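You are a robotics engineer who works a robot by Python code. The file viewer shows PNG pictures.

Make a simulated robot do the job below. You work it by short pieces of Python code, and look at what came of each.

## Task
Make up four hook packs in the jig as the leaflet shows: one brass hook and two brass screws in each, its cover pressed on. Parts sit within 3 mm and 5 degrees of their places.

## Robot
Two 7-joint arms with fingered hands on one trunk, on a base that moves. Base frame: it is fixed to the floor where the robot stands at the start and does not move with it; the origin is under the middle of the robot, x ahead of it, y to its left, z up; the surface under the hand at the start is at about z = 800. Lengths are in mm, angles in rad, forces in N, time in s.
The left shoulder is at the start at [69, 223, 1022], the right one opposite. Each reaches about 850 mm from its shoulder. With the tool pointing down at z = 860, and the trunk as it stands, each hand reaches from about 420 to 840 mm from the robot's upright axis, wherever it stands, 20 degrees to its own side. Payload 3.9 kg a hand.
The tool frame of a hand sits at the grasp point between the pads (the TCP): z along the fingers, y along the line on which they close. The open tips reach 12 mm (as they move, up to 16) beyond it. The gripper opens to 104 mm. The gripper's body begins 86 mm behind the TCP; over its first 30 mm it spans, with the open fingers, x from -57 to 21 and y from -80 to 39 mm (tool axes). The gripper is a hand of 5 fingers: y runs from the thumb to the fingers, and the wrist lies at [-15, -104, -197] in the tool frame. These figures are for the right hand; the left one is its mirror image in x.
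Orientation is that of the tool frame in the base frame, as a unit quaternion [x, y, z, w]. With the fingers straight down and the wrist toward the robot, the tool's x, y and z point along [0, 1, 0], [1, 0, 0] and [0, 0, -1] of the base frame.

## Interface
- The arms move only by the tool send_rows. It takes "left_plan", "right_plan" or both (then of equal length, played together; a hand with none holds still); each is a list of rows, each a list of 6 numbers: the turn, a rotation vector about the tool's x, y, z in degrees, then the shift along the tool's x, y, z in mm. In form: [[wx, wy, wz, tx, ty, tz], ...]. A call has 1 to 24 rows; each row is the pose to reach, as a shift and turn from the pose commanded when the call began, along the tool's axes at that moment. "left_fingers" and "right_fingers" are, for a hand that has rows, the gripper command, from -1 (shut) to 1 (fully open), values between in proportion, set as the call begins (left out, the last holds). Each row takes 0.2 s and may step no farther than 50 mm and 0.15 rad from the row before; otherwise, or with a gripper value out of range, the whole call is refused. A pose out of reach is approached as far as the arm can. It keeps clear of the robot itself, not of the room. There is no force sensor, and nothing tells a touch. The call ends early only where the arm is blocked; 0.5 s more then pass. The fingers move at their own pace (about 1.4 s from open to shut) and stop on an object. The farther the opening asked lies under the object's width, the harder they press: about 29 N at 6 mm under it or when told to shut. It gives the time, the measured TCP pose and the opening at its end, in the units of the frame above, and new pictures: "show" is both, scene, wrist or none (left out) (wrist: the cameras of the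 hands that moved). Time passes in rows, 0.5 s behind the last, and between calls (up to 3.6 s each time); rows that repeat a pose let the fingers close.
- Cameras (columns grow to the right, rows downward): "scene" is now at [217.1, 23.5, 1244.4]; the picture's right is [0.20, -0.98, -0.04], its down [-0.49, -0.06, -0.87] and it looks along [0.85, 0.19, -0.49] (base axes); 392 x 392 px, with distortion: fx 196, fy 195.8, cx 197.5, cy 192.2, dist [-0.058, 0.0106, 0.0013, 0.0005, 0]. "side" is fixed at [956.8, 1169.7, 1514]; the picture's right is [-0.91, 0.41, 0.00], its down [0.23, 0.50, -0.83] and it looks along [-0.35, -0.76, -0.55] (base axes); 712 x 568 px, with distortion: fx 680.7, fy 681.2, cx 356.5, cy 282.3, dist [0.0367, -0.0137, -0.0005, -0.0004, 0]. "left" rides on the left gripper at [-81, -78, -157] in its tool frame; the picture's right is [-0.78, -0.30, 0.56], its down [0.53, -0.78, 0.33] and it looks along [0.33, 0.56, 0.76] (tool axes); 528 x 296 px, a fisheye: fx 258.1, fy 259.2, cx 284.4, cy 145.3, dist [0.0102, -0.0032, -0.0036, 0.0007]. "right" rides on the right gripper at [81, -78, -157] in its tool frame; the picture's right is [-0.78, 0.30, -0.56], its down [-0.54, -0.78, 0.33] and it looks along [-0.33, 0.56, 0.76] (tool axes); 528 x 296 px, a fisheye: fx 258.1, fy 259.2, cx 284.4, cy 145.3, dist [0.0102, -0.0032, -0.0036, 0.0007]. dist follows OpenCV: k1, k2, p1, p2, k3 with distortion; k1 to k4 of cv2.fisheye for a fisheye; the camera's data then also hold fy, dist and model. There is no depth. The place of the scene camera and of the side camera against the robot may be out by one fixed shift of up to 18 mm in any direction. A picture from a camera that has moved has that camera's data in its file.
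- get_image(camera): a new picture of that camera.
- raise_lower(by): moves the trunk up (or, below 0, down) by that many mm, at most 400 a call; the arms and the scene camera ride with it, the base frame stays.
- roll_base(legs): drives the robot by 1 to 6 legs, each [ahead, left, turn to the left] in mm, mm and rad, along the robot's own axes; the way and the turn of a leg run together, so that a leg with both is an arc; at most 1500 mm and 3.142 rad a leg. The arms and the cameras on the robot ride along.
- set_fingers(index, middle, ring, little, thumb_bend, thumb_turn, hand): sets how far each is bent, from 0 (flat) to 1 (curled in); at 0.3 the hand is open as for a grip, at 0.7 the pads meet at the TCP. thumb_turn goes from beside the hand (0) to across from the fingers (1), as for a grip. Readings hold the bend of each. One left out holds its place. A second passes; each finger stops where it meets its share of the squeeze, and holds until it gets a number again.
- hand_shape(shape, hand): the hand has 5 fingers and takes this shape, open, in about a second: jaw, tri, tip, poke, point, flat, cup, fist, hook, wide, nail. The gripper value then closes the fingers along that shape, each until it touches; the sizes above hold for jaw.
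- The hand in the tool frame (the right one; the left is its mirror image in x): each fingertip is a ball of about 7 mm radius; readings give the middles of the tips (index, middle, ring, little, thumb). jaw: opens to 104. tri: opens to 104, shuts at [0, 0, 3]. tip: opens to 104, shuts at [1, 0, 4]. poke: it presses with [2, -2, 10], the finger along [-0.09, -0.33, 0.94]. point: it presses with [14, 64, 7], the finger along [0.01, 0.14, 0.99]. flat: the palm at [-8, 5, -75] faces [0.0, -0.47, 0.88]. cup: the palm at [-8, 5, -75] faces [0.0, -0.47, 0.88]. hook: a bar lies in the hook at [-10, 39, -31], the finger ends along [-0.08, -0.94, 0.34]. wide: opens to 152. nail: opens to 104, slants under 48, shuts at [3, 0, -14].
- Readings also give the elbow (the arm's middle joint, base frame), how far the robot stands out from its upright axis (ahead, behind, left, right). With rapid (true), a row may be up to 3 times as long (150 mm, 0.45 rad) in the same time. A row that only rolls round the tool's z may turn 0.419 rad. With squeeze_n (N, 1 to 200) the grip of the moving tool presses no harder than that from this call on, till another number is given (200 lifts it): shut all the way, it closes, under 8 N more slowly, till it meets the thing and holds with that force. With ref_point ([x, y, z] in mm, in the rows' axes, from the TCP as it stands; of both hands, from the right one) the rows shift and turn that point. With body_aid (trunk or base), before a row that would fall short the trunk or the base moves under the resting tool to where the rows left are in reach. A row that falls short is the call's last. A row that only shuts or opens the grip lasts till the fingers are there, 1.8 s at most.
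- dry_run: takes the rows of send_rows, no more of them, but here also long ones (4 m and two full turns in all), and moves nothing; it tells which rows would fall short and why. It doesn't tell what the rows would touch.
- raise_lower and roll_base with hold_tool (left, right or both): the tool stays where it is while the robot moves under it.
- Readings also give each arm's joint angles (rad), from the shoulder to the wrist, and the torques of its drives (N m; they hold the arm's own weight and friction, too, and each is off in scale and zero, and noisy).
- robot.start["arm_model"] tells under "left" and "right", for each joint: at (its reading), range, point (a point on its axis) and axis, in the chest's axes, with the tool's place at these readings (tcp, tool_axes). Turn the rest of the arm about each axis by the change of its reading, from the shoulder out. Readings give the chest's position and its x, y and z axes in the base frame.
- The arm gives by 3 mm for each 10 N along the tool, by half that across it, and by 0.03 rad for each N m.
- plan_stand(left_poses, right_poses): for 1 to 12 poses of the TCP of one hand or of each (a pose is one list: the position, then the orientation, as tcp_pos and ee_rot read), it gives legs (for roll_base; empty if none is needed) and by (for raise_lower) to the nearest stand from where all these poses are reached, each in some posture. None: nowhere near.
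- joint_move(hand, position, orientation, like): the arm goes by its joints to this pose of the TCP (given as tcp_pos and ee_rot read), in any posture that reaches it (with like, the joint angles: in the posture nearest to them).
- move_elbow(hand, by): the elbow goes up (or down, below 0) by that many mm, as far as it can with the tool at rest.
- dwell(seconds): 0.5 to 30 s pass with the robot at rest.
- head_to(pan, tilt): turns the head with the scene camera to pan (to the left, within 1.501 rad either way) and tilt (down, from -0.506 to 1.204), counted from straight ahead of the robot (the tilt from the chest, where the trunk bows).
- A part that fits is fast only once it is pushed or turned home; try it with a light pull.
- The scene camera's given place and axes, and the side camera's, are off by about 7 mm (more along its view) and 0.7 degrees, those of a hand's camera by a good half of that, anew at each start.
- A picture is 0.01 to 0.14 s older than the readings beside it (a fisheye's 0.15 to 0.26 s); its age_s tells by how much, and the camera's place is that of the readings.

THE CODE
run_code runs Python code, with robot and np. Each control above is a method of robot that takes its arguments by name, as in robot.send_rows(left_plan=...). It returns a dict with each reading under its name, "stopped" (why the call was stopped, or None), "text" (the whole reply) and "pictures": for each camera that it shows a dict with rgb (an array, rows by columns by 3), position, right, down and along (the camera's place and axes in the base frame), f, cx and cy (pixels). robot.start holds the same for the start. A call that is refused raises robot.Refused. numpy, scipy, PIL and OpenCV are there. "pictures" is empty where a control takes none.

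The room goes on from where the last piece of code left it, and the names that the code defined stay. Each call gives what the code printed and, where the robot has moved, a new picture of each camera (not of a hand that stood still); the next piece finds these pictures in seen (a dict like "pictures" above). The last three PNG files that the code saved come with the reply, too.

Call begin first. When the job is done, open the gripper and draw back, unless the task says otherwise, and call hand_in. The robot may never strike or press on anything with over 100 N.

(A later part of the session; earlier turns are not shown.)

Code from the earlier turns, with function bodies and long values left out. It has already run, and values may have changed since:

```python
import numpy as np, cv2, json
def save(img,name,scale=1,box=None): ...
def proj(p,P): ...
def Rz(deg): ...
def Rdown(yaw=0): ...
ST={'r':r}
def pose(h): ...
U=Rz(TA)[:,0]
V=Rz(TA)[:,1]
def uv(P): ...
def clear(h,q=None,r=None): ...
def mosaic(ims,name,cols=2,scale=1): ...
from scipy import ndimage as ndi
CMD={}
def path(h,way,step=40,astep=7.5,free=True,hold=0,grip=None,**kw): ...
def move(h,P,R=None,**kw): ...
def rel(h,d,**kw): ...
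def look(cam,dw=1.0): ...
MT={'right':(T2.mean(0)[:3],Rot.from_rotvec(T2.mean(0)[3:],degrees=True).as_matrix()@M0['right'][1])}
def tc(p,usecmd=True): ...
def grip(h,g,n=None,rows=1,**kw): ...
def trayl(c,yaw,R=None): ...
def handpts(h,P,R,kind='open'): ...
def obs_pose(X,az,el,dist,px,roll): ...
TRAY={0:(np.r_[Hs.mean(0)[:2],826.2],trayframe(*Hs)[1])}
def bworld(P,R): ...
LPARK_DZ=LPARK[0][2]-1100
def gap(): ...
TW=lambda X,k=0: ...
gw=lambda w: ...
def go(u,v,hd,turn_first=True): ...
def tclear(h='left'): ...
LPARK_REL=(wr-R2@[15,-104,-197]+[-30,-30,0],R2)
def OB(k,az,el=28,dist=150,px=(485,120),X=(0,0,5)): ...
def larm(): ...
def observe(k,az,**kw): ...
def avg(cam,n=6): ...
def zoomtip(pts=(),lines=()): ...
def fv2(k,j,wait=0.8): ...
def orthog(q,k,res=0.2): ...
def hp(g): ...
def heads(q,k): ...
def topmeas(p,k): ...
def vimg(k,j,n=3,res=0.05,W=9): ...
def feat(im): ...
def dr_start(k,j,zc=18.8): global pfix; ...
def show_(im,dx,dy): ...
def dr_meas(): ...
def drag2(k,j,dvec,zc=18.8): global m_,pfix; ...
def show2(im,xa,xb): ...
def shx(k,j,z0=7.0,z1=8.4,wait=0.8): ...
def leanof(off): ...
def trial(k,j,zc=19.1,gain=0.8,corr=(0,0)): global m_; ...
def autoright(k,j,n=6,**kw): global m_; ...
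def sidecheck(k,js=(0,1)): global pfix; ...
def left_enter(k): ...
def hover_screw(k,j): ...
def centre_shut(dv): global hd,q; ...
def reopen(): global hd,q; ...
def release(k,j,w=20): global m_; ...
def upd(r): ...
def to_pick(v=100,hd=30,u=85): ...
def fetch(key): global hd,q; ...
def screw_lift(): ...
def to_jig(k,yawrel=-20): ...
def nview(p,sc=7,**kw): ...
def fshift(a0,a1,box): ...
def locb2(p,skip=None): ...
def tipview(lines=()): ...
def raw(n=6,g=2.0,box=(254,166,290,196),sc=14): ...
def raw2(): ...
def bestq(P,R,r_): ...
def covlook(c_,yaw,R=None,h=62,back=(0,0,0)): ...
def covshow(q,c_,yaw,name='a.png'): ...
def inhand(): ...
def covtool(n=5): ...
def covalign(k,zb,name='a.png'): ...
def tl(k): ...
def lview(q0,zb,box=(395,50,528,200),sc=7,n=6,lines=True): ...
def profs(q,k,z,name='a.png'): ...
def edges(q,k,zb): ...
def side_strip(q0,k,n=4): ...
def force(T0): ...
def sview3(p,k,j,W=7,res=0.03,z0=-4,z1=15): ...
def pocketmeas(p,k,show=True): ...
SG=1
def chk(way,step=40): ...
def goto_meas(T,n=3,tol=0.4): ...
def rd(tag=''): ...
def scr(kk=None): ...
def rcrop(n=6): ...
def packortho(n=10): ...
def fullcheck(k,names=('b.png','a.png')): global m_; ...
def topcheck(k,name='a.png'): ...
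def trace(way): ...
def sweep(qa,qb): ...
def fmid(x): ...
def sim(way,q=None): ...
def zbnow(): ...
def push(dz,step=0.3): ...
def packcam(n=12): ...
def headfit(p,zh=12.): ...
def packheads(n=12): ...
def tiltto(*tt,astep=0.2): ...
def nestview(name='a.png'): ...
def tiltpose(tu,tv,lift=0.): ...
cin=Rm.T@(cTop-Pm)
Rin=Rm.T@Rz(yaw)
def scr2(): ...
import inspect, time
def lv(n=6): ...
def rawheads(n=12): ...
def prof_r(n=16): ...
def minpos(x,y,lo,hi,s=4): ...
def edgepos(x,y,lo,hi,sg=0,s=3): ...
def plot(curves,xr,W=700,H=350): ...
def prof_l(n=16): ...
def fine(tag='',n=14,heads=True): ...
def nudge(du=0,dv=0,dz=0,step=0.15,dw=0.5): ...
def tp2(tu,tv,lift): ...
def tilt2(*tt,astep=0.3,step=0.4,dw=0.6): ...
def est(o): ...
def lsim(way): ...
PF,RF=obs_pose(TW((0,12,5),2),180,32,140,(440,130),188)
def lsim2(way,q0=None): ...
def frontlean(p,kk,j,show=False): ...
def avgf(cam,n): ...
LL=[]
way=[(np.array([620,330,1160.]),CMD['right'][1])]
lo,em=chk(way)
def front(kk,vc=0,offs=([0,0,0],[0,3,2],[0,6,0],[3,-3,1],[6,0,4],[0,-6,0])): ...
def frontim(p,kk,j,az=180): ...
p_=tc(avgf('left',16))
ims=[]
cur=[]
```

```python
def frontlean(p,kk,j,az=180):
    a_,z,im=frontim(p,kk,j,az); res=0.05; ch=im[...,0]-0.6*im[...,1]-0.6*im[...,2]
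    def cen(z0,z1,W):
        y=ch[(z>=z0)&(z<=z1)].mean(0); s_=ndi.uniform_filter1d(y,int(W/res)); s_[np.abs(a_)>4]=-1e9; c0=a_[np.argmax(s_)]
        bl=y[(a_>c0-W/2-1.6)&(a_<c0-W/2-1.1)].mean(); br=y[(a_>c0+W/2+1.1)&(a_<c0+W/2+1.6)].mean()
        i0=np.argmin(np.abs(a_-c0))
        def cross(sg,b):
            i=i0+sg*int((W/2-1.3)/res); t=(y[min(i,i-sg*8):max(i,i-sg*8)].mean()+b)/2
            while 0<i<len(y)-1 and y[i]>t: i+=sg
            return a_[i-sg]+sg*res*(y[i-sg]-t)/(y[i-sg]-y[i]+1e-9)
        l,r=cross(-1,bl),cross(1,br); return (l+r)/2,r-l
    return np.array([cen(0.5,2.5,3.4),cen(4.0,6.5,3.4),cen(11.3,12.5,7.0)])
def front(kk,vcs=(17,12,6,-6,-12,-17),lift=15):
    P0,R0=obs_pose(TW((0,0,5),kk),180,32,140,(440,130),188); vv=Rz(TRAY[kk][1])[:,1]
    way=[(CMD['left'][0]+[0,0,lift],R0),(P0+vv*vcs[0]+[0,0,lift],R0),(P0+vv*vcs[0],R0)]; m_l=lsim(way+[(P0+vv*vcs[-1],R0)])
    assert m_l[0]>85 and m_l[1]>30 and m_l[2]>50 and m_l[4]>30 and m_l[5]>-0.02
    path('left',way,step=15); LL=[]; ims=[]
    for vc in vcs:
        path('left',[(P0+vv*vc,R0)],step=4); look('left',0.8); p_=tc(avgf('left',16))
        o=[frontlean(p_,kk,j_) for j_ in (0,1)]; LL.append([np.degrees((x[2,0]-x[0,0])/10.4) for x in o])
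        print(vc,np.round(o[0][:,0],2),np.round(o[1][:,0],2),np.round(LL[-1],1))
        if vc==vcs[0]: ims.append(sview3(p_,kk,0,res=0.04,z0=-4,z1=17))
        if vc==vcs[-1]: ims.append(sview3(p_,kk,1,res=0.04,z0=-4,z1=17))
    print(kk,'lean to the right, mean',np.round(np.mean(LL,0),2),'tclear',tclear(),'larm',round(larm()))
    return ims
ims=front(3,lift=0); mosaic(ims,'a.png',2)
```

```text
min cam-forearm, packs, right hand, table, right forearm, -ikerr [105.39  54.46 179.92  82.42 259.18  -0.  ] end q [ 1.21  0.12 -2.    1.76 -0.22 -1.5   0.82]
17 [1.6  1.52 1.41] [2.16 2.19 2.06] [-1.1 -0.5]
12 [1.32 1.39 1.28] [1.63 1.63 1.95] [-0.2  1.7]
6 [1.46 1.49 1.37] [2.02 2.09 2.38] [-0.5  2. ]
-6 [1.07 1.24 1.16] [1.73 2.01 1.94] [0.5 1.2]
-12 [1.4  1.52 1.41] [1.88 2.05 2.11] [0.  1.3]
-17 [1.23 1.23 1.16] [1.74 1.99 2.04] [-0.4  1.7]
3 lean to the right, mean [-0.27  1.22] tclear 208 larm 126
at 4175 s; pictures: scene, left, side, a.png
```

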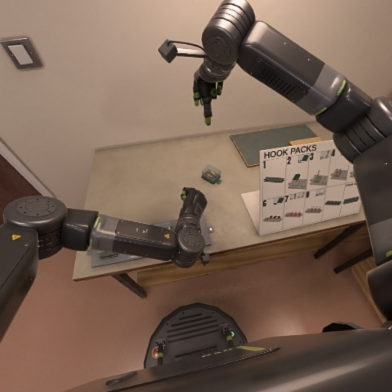

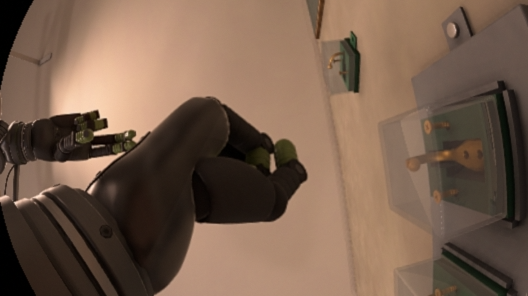

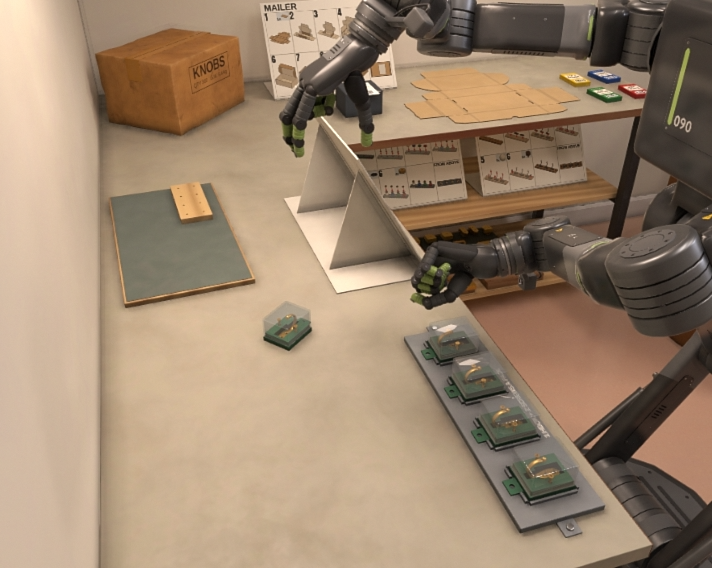

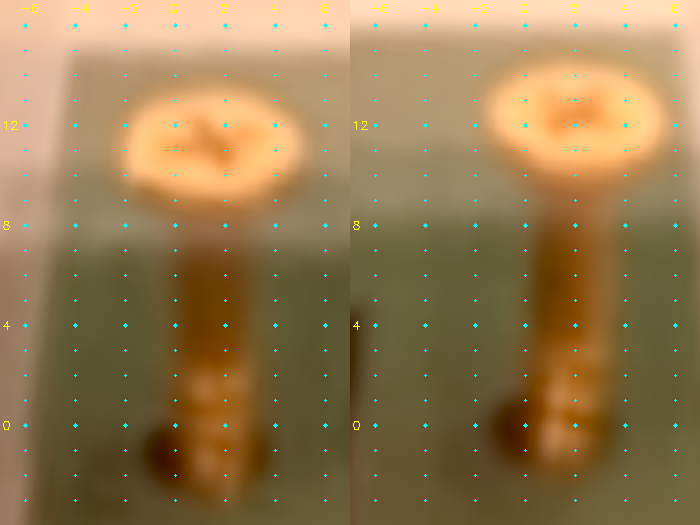

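```python
ims=front(1,vcs=(-12,0,12),lift=20)
ims+=front(0,vcs=(-12,0,12),lift=20)
mosaic(ims,'a.png',4)
print(ST['r']['left_joint angles'],ST['r']['left_elbow'])
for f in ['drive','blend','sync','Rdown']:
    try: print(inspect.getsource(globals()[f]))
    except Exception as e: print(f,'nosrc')
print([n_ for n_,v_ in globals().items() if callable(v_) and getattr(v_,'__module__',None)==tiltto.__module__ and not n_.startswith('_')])
```

```text
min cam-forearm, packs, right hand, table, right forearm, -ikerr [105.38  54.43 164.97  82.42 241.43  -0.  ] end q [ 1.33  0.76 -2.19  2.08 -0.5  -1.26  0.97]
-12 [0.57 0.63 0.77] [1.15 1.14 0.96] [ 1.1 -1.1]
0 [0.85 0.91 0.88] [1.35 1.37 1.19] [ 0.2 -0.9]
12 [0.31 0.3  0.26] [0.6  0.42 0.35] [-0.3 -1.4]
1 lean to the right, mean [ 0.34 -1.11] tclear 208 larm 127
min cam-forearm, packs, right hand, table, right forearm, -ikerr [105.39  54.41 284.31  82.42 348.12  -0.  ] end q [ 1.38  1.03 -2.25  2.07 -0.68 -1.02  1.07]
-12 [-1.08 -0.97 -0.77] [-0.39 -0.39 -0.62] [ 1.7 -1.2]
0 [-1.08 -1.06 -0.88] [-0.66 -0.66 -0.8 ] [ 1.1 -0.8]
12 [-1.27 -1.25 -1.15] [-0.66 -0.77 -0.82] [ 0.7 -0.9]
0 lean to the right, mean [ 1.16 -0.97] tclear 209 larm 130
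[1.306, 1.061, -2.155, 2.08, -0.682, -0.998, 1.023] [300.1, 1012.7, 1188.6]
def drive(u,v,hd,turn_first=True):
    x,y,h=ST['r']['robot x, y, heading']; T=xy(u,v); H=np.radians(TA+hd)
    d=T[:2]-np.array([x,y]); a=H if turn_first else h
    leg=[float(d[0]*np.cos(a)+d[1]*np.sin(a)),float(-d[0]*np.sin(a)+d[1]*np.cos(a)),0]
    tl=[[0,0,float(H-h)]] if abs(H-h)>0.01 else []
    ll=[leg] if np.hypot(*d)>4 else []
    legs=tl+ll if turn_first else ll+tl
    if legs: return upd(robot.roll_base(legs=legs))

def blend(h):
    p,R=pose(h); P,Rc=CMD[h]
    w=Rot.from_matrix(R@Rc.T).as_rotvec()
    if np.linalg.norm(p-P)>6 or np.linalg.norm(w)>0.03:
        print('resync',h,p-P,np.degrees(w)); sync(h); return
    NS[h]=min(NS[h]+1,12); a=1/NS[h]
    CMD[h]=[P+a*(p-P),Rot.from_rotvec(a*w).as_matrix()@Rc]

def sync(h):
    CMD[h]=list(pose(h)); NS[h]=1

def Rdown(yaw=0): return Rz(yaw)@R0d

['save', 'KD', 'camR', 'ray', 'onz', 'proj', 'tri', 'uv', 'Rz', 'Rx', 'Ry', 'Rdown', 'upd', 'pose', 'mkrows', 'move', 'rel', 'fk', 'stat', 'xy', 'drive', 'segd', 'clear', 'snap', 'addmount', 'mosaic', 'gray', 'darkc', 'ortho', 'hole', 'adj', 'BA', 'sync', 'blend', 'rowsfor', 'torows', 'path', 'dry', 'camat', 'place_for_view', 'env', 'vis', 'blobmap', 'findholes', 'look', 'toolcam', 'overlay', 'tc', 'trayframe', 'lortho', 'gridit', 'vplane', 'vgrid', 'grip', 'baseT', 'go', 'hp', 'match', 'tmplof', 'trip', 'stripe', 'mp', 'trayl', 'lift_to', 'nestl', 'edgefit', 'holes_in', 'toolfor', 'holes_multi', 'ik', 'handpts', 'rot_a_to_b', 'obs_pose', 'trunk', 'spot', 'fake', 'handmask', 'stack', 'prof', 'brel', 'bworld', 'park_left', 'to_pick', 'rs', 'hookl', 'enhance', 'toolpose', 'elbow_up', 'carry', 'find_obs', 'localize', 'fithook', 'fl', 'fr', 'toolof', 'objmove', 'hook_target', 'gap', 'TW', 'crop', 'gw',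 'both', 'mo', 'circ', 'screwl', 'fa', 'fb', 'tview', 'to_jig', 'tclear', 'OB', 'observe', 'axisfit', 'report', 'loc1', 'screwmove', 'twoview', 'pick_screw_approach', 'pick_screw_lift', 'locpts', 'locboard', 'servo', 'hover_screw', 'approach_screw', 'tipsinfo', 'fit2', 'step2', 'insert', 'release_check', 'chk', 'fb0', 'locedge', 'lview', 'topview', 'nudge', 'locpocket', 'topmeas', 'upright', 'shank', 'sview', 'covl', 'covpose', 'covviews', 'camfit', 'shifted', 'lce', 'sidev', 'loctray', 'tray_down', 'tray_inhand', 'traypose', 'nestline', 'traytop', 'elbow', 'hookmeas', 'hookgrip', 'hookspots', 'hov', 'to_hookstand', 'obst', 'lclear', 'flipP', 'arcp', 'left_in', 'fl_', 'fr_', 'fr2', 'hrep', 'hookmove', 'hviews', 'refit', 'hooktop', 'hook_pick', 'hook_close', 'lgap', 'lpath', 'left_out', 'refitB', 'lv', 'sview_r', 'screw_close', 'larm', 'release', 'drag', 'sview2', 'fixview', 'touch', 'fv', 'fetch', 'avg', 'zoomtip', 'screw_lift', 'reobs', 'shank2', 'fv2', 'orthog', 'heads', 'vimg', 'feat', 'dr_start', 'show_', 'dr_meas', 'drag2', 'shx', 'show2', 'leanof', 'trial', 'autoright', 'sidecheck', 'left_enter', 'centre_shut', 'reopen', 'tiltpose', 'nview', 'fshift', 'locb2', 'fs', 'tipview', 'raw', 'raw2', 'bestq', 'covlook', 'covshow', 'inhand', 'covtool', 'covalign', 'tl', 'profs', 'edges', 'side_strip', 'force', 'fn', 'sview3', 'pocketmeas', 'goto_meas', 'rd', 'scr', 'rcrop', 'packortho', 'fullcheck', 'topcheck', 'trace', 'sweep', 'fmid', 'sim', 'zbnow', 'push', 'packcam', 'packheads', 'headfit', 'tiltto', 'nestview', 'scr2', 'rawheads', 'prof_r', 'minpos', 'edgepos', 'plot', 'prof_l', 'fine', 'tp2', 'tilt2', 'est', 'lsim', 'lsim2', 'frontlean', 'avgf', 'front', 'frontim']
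at 4192 s; pictures: scene, left, side, a.png
```

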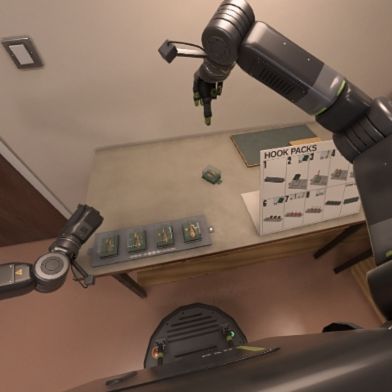

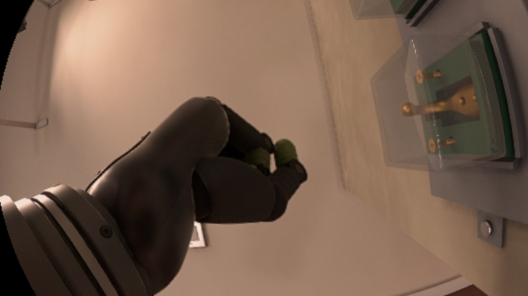

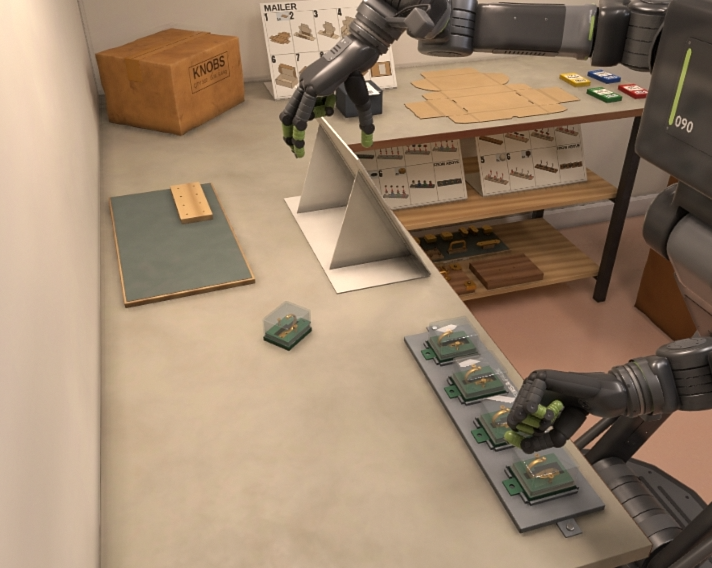

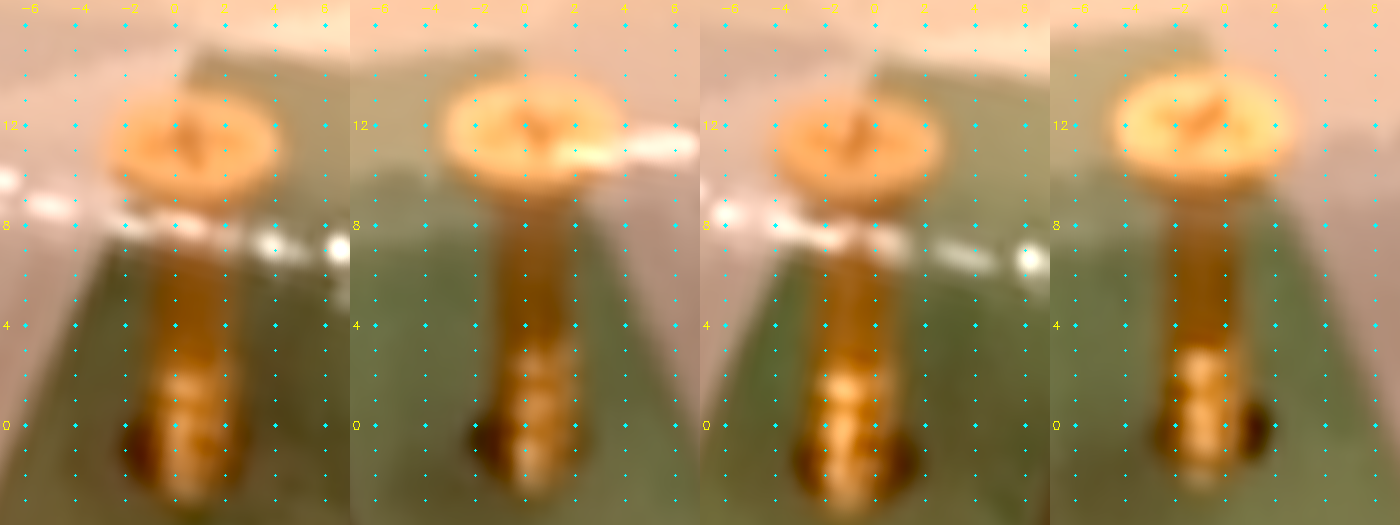

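```python
P,R=bworld(*LPARK_REL); P[2]=ST['r']['chest position'][2]+LPARK_DZ
way=[(CMD['left'][0]+[0,0,120],CMD['left'][1]),(P,R)]; m_l=lsim(way); assert m_l[1]>30 and m_l[2]>50 and m_l[5]>-0.02 and m_l[0]>70
path('left',way,step=30,astep=6); print(ST['r']['left_joint angles'])
print(uv(np.array(ST['r']['robot x, y, heading'][:2]+[0])))
go(0,633,0); print(ST['r']['robot x, y, heading'],uv(np.array(ST['r']['robot x, y, heading'][:2]+[0])),pose('right')[0],pose('left')[0])
for az in (80,100,110):
    P0,R0=OB(0,az,X=(0,8,5)); print(az,np.round(P0),end=' '); lsim([(P0+V*60+U*40+[0,0,160],R0),(P0+V*20+[0,0,50],R0),(P0,R0)])
```

```text
min cam-forearm, packs, right hand, table, right forearm, -ikerr [ 83.18  76.53 262.61 102.6  318.52  -0.  ] end q [ 1.84  0.75 -2.15  0.95  0.49  0.94  1.33]
[1.864, 0.757, -2.178, 0.983, 0.518, 0.934, 1.314]
[  2.93 542.97]
[73.1, 626.9, -0.118] [ -1.64 631.15] [ 627.6  420.6 1160.7] [ 748.6  767.7 1204.9]
80 [620. 673. 872.] min cam-forearm, packs, right hand, table, right forearm, -ikerr [ 76.79  77.96 276.98  53.73 317.43  -0.  ] end q [ 1.19  0.48 -2.09  0.73  0.5   1.24  0.65]
100 [626. 718. 877.] min cam-forearm, packs, right hand, table, right forearm, -ikerr [ 85.25  73.35 280.86  57.67 321.8   -0.  ] end q [ 1.16  0.76 -1.98  1.16  0.69  0.87  0.37]
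110 [624. 744. 873.] min cam-forearm, packs, right hand, table, right forearm, -ikerr [ 86.93  73.67 282.68  54.26 323.69  -0.  ] end q [ 1.09  0.87 -1.88  1.32  0.86  0.71  0.18]
at 4199 s; pictures: scene, right, left, side
```

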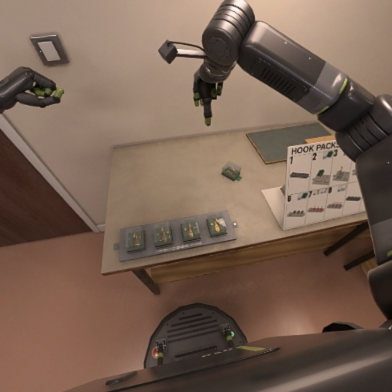

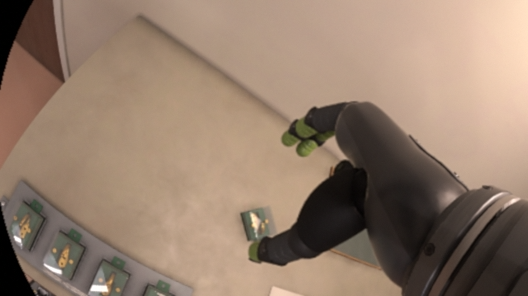

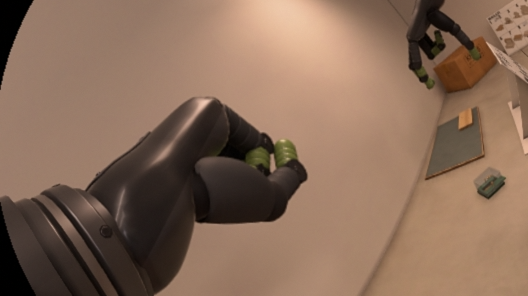

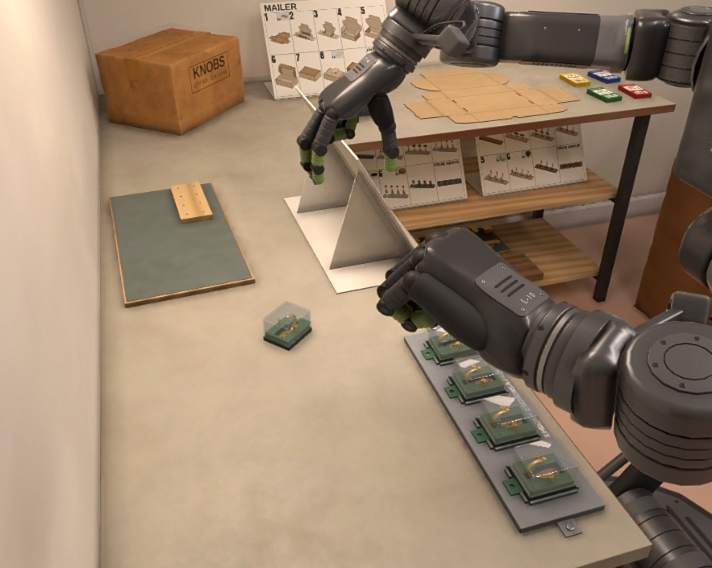

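```python
def leanmeas(p,kk,j):
    cc,yy=TRAY[kk]; d=Rz(yy).T@(p['position']-trayl(cc,yy)[1][j]); az=np.degrees(np.arctan2(d[1],d[0]))%360
    o=frontlean(p,kk,j,az); return az,np.degrees((o[2,0]-o[0,0])/10.4),o
P0,R0=OB(0,106,X=(0,8,5)); way=[(P0+V*60+U*40+[0,0,160],R0),(P0+V*20+[0,0,50],R0),(P0,R0)]
m_l=lsim(way); assert m_l[1]>40 and m_l[3]>40
path('left',way[:1],step=30,astep=6); print(ST['r']['left_joint angles'],'larm',larm()); path('left',way[1:],step=12); print(ST['r']['left_joint angles'],'larm',larm())
LL=[]
for d_ in ([0,0,0],[3,0,2],[-3,0,1],[0,3,4],[6,0,0],[-6,2,3]):
    path('left',[(P0+Rz(TRAY[0][1])@np.array(d_,float),R0)],step=4); look('left',0.8); p_=tc(avgf('left',16))
    r_=[leanmeas(p_,0,j_) for j_ in (0,1)]; LL.append([x[1] for x in r_]); print([(round(x[0]),round(x[1],1),np.round(x[2],2).tolist()) for x in r_])
print(np.mean(LL,0))
mosaic([sview3(p_,0,j_,res=0.03,z0=-4,z1=17) for j_ in (0,1)],'a.png',2)
```

```text
min cam-forearm, packs, right hand, table, right forearm, -ikerr [ 86.25  73.26 281.93  56.12 322.91  -0.  ] end q [ 1.12  0.83 -1.93  1.26  0.78  0.77  0.26]
[1.557, 1.016, -2.049, 1.386, 0.571, 0.726, 0.696] larm 297.46680458496905
[1.126, 0.841, -1.925, 1.269, 0.777, 0.771, 0.271] larm 159.3621137087854
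[(107, np.float64(-3.2), [[0.44, 2.95], [-0.05, 3.49], [-0.15, 6.37]]), (103, np.float64(-17.2), [[1.17, 3.05], [1.08, 3.13], [-1.96, 9.01]])]
[(106, np.float64(-2.7), [[0.28, 2.93], [-0.1, 3.23], [-0.22, 6.42]]), (102, np.float64(-5.3), [[0.99, 3.02], [0.88, 3.12], [0.03, 6.73]])]
[(108, np.float64(-3.2), [[0.24, 2.96], [-0.34, 3.45], [-0.33, 6.57]]), (104, np.float64(-3.3), [[0.88, 3.09], [0.77, 3.11], [0.28, 6.6]])]
[(107, np.float64(-2.9), [[0.74, 3.0], [0.27, 3.52], [0.21, 6.48]]), (103, np.float64(-5.4), [[1.51, 3.11], [1.33, 3.17], [0.54, 6.72]])]
[(104, np.float64(-3.6), [[0.38, 2.85], [0.12, 2.93], [-0.26, 6.62]]), (101, np.float64(-3.2), [[1.14, 3.1], [0.88, 3.11], [0.57, 6.54]])]
[(109, np.float64(-3.5), [[0.25, 3.01], [-0.34, 3.33], [-0.38, 6.62]]), (105, np.float64(-2.4), [[0.97, 3.17], [0.72, 3.13], [0.53, 6.49]])]
[-3.17 -6.13]
at 4215 s; pictures: scene, left, side, a.png
```

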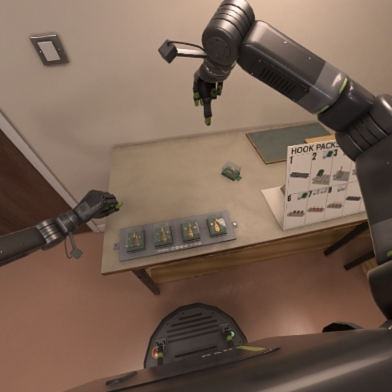

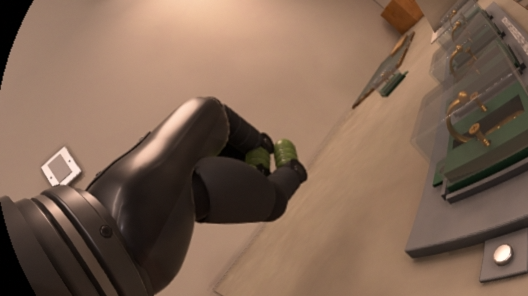

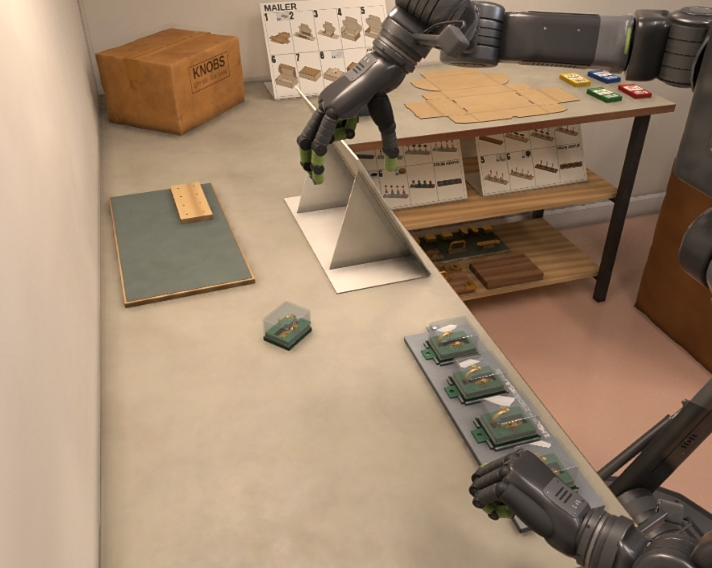

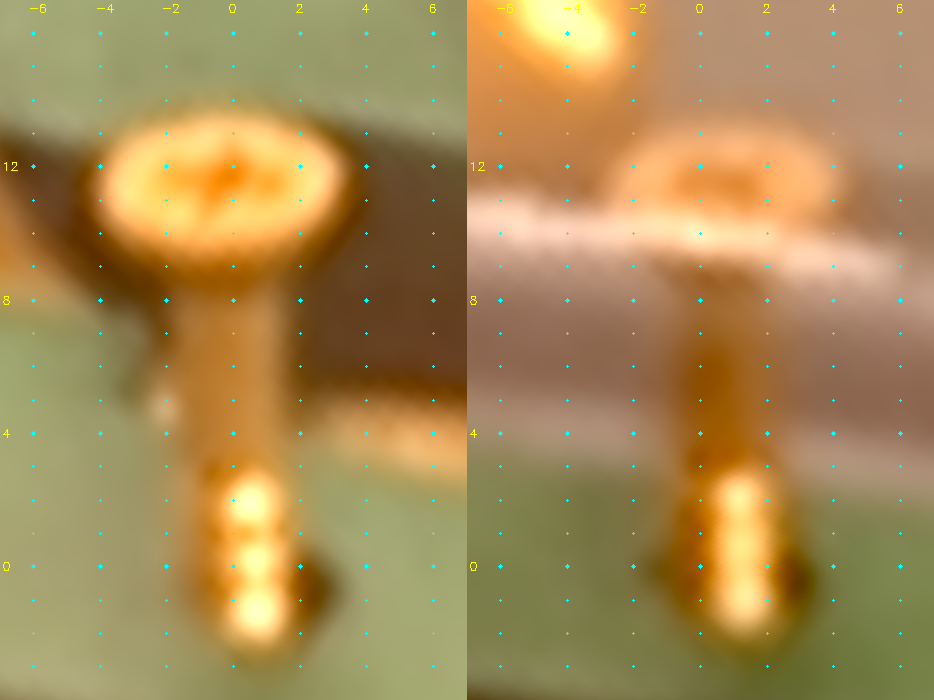

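```python
path('left',[(P0+V*20+[0,0,50],R0),(P0+V*60+U*40+[0,0,190],R0)],step=20)
k=2; c_,yaw=TRAY[2]; R=Rdown(yaw); P=c_+[0,0,56+165.6]-R@MT['right'][0]
lo,em=chk([(P+[0,0,80],R),(P,R)]); assert lo[:4].min()>100 and em<0.01
path('right',[(P+[0,0,80],R)],step=30); print('gap',gap())
q,pT=topcheck(2); print('headfit',np.round(headfit(q),2).tolist())
offT2=pT['position']-q['position']; print('offT',offT2,Rz(yaw).T@offT2,'SG',SG,ST['r']['right_joint angles'],ST['r']['right_shape'],ST['r']['right_gripper_width'])
print('meas-cmd',pose('right')[0]-CMD['right'][0]); print(Rin,cin)
```

```text
path clear/env [251. 196. 217. 165. 290.  69.] ikerr 0.000
gap 280.4892077506647
pocket far 9.03 near -25.49 left 9.77 right -9.92 heads [[0.81, -1.61, 8.37], [0.54, -0.63, 7.99]] cam uv [ -0.9  -0.6 220.8]
headfit [[0.78, -1.5], [0.52, -0.47]]
offT [ 0.75 -0.17  0.  ] [ 0.77 -0.08  0.  ] SG 1 [1.051, 0.716, -1.445, 1.866, 0.508, -1.237, 1.283] tri 84.7
meas-cmd [-0.13 -1.36 -0.19]
[[ 0.  1. -0.]
 [ 1. -0.  0.]
 [ 0. -0. -1.]] [ -0.84   0.48 -10.23]
at 4223 s; pictures: scene, right, left, side, a.png
```

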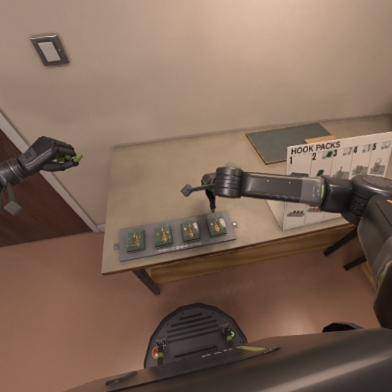

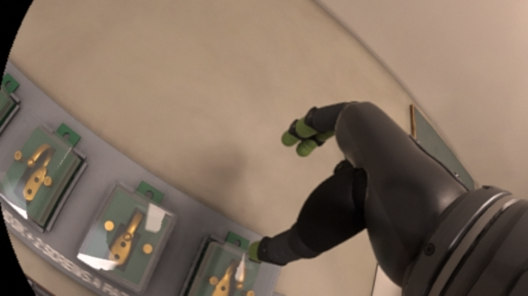

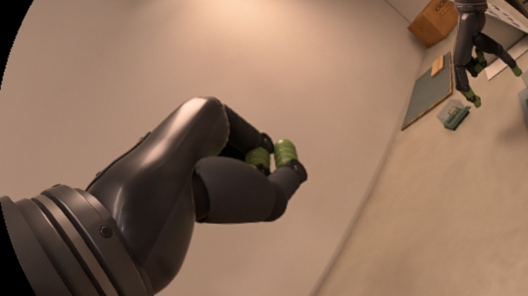

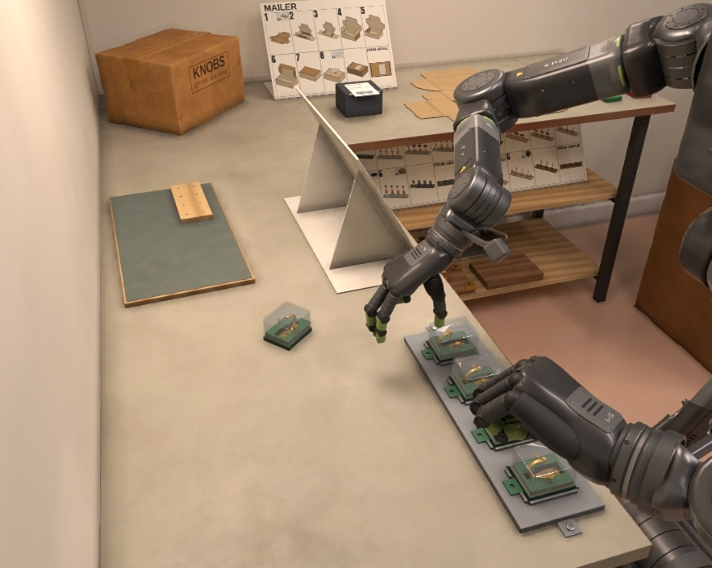

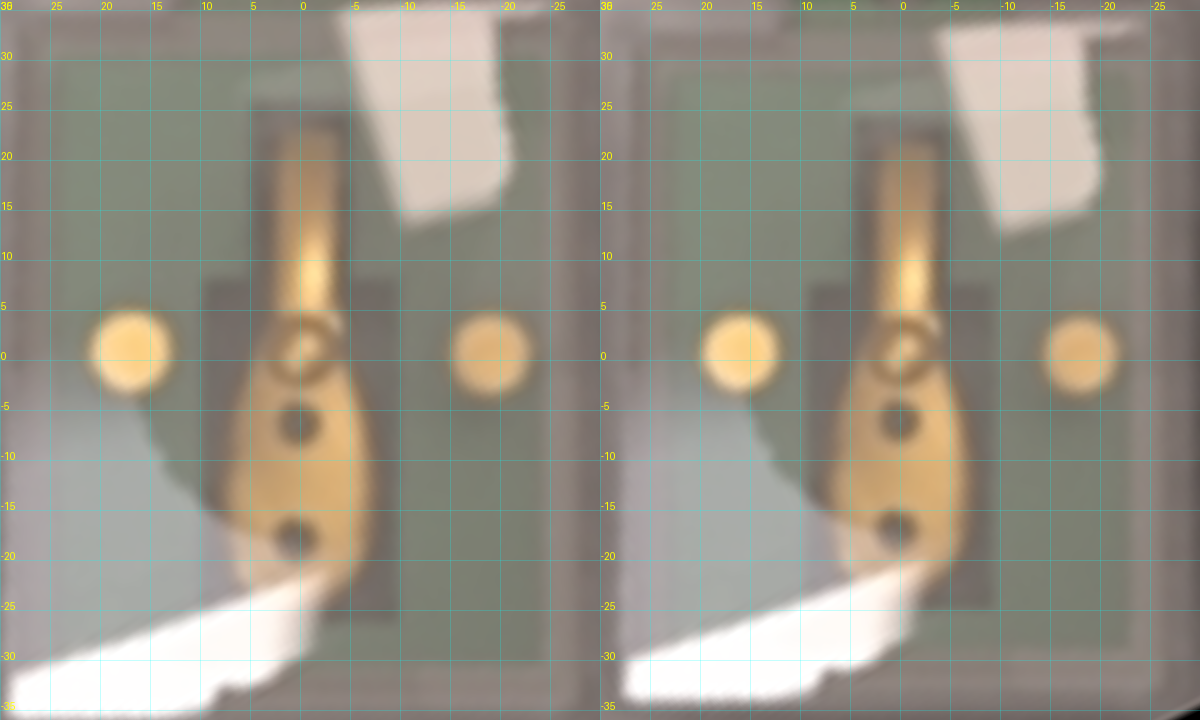

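```python
offT=offT2.copy(); Rg=Rdown(yaw); T=c_+offT+Rz(yaw)@[-0.2,0.7,17.3]
way=[(CMD['right'][0]+[0,0,12],Rg),(T+[0,0,50],Rg)]; lo,em=chk(way); assert lo[:4].min()>100 and em<0.01
path('right',way,step=15); move('right',T+[0,0,30],Rg,step=5); goto_meas(T+[0,0,30],n=2)
left_enter(2); observe(2,118); qL0=tc(avg('left',8))
print('gap',gap(),ST['r']['left_joint angles'])
qr=tc(avg('right',8)); ft=np.array(ST['r']['right_fingertips']); print(np.round(ft,1))
save(cv2.resize(qr['rgb'],None,fx=2.5,fy=2.5,interpolation=cv2.INTER_CUBIC),'a.png'); save(side_strip(qL0,2),'b.png'); mosaic(scr(2),'c.png',2)
```

```text
path clear/env [220. 199. 216. 164. 365.  80.] ikerr 0.000
err [-1.1   0.84  1.2 ]
err [ 0.2  -0.66 -0.2 ]
path gap 176 lclear 242 table 250
gap 176 tclear 349 lclear 243
left joints [1.433, 1.052, -1.702, 1.712, 0.949, 0.183, 0.297]
left elbow up 1005.1
obs 118 gap 42 arm 19 tclear 129
gap 41.68504050387003 [0.431, 0.473, -0.911, 1.527, 0.307, 0.033, 0.117]
[[  8.7  48.4   3.4]
 [ -9.2  49.1   3.5]
 [-25.1  -6.7 -55.2]
 [-37.6  -7.9 -61.9]
 [ -0.4 -49.9   2.7]]
at 4237 s; pictures: scene, right, left, side, a.png, b.png, c.png
```

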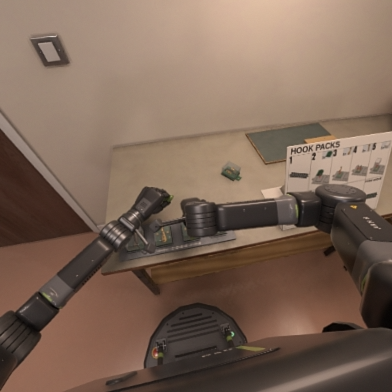

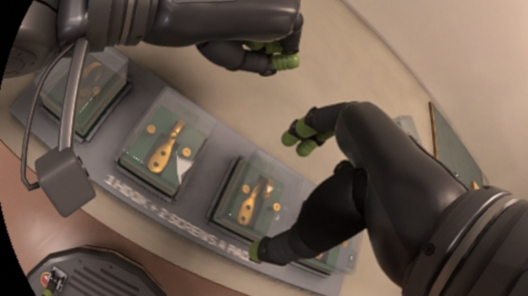

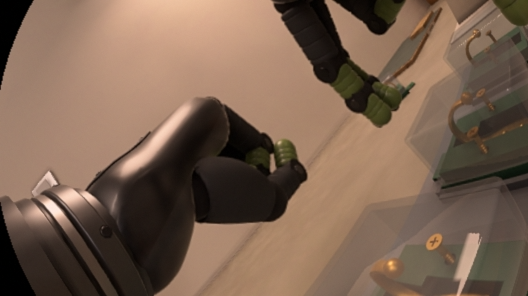

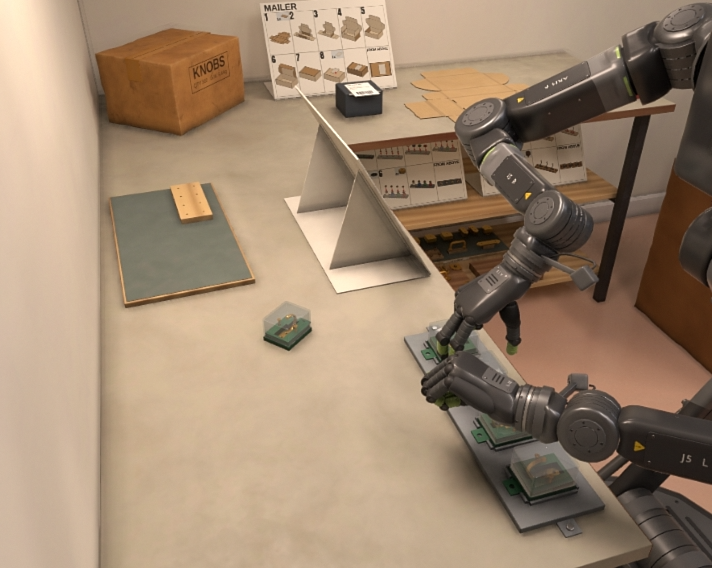

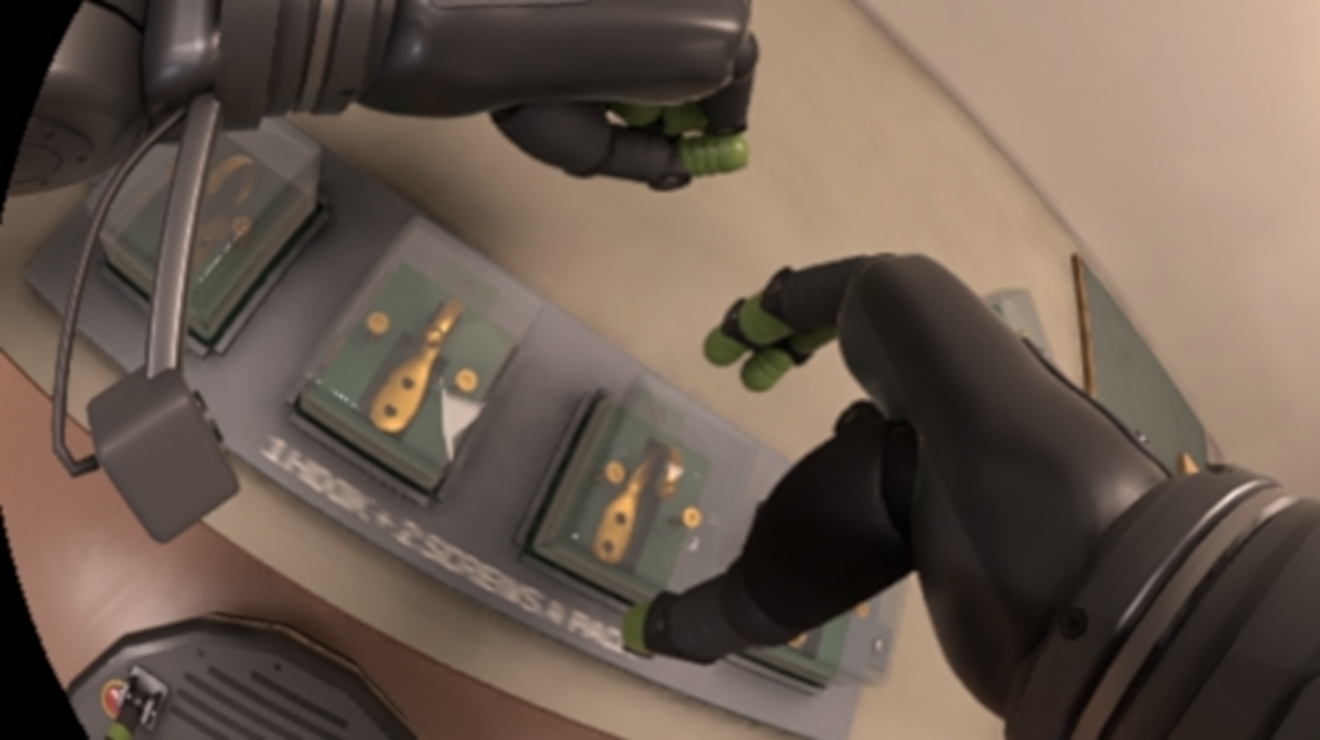

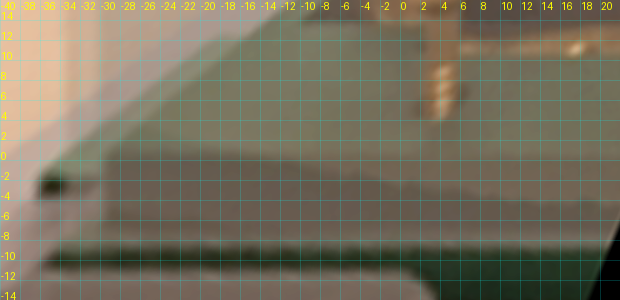

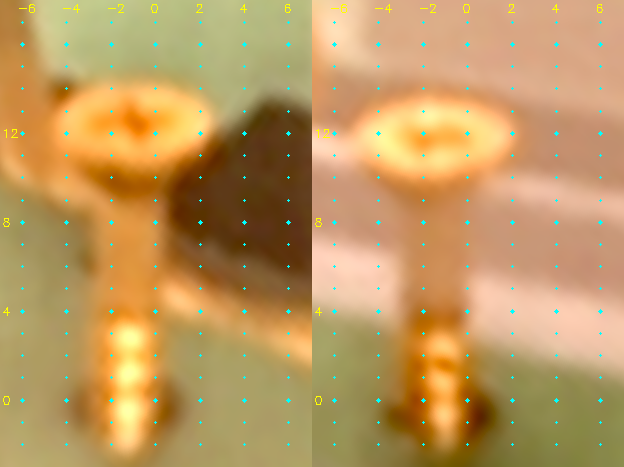

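```python
rel('right',[0,0,-30],step=4); goto_meas(T,n=3,tol=0.6); print('gap',gap())
Pg0,Rg0=CMD['right'][0].copy(),CMD['right'][1].copy(); OFF=np.zeros(3)
print(Rz(yaw).T@(Pg0-c_-offT),Rz(yaw).T@(pose('right')[0]-c_-offT))
o=fine('open'); S2=scr(2)
for t_ in [(0,10,1),(0,17,1),(8,17,1),(12,-17,1),(-12,0,1)]:
    P_,R_=tiltpose(*t_); W,rw=handpts('left',*CMD['left'],'fist'); W2,r2=handpts('right',P_,R_); print(t_,'gap %.0f'%(np.linalg.norm(W[:,None]-W2[None],axis=2)-rw[:,None]-r2[None]).min(),end=' '); chk([(P_,R_)],step=5)
nestview('c.png')
```

```text
err [ 0.7  -0.96 -2.1 ]
err [-0.1   1.04  1.2 ]
err [ 0.   -1.26  0.7 ]
gap 46.805805375007125
[ 0.09  0.06 17.23] [-0.05 -0.55 18.  ]
open cmd(0.00 0.00 0.00) gv 7.36 gu 6.57 yaw -0.88 | cover v 25.93 u -31.75 | rim far -8.84 near -8.83 ref 0.06 | heads [[0.58, -0.75], [0.47, 0.05]]
(0, 10, 1) gap 32 path clear/env [207. 207. 314. 262. 447.  32.] ikerr 0.000
(0, 17, 1) gap 19 path clear/env [205. 205. 315. 264. 447.  32.] ikerr 0.000
(8, 17, 1) gap 8 path clear/env [205. 205. 313. 262. 435.  31.] ikerr 0.000
(12, -17, 1) gap 53 path clear/env [228. 206. 254. 195. 431.  31.] ikerr 0.000
(-12, 0, 1) gap 55 path clear/env [222. 218. 307. 251. 453.  26.] ikerr 0.000
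at 4243 s; pictures: scene, right, side, c.png
```

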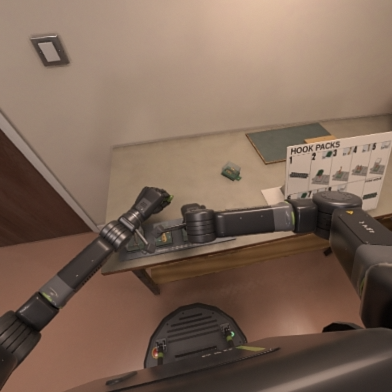

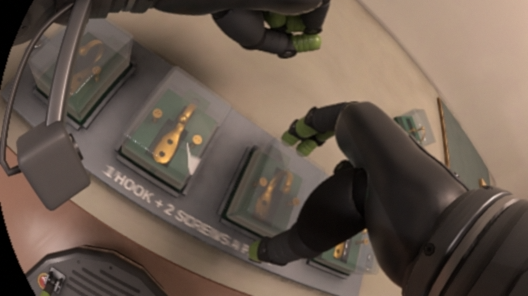

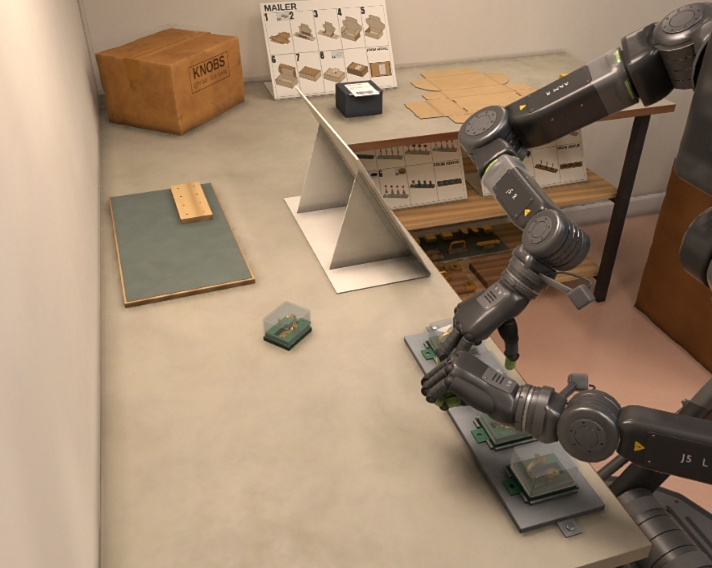

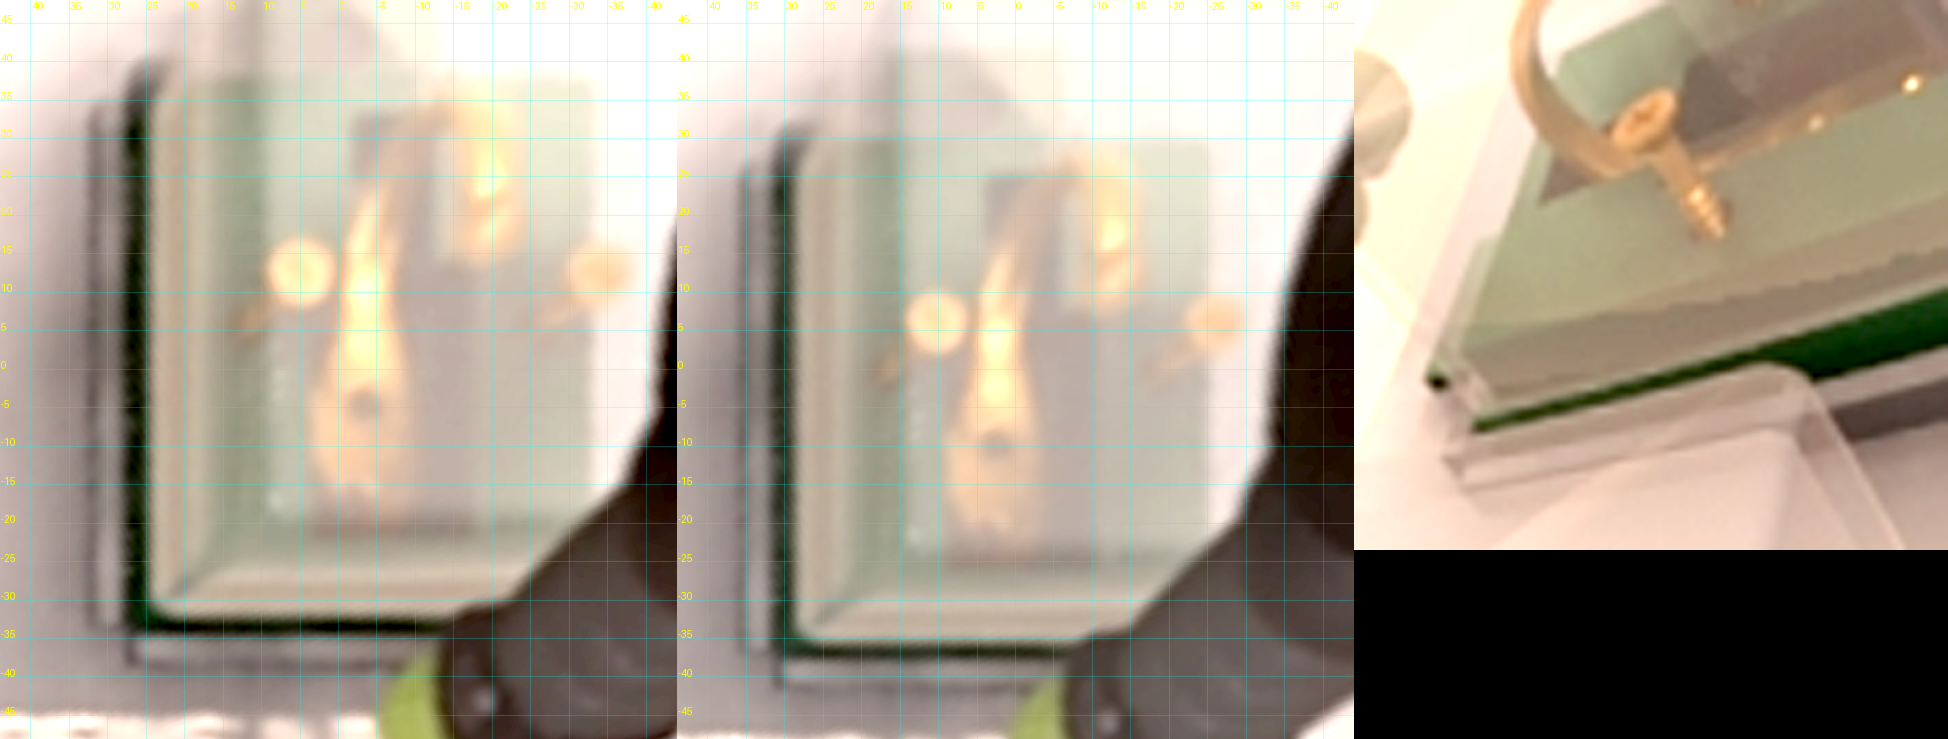

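```python
for w_ in (76,72.6,69.2,65.8,62.4,59,55.6):
    grip('right',gw(w_),n=3,rows=2)
o=fine('touch',n=10)
for n_ in (5,8,12,16):
    upd(robot.send_rows(right_plan=[[0.]*6],squeeze_n=n_))
o=fine('grip'); print(ST['r']['right_gripper_width'])
mosaic(S2+scr(2),'a.png',4); mosaic(packortho(),'b.png',2)
```

```text
touch cmd(0.00 0.00 0.00) gv 7.42 gu 6.53 yaw -0.78 | cover v 25.94 u -31.78 | rim far -8.83 near -8.82 ref 0.02 | heads [[0.53, -0.69], [0.43, -0.03]]
grip cmd(0.00 0.00 0.00) gv 7.24 gu 6.80 yaw -0.62 | cover v 26.00 u -31.53 | rim far -8.84 near -9.01 ref 0.03 | heads [[0.79, -0.73], [0.59, 0.09]]
60.1
at 4251 s; pictures: scene, right, side, a.png, b.png
```

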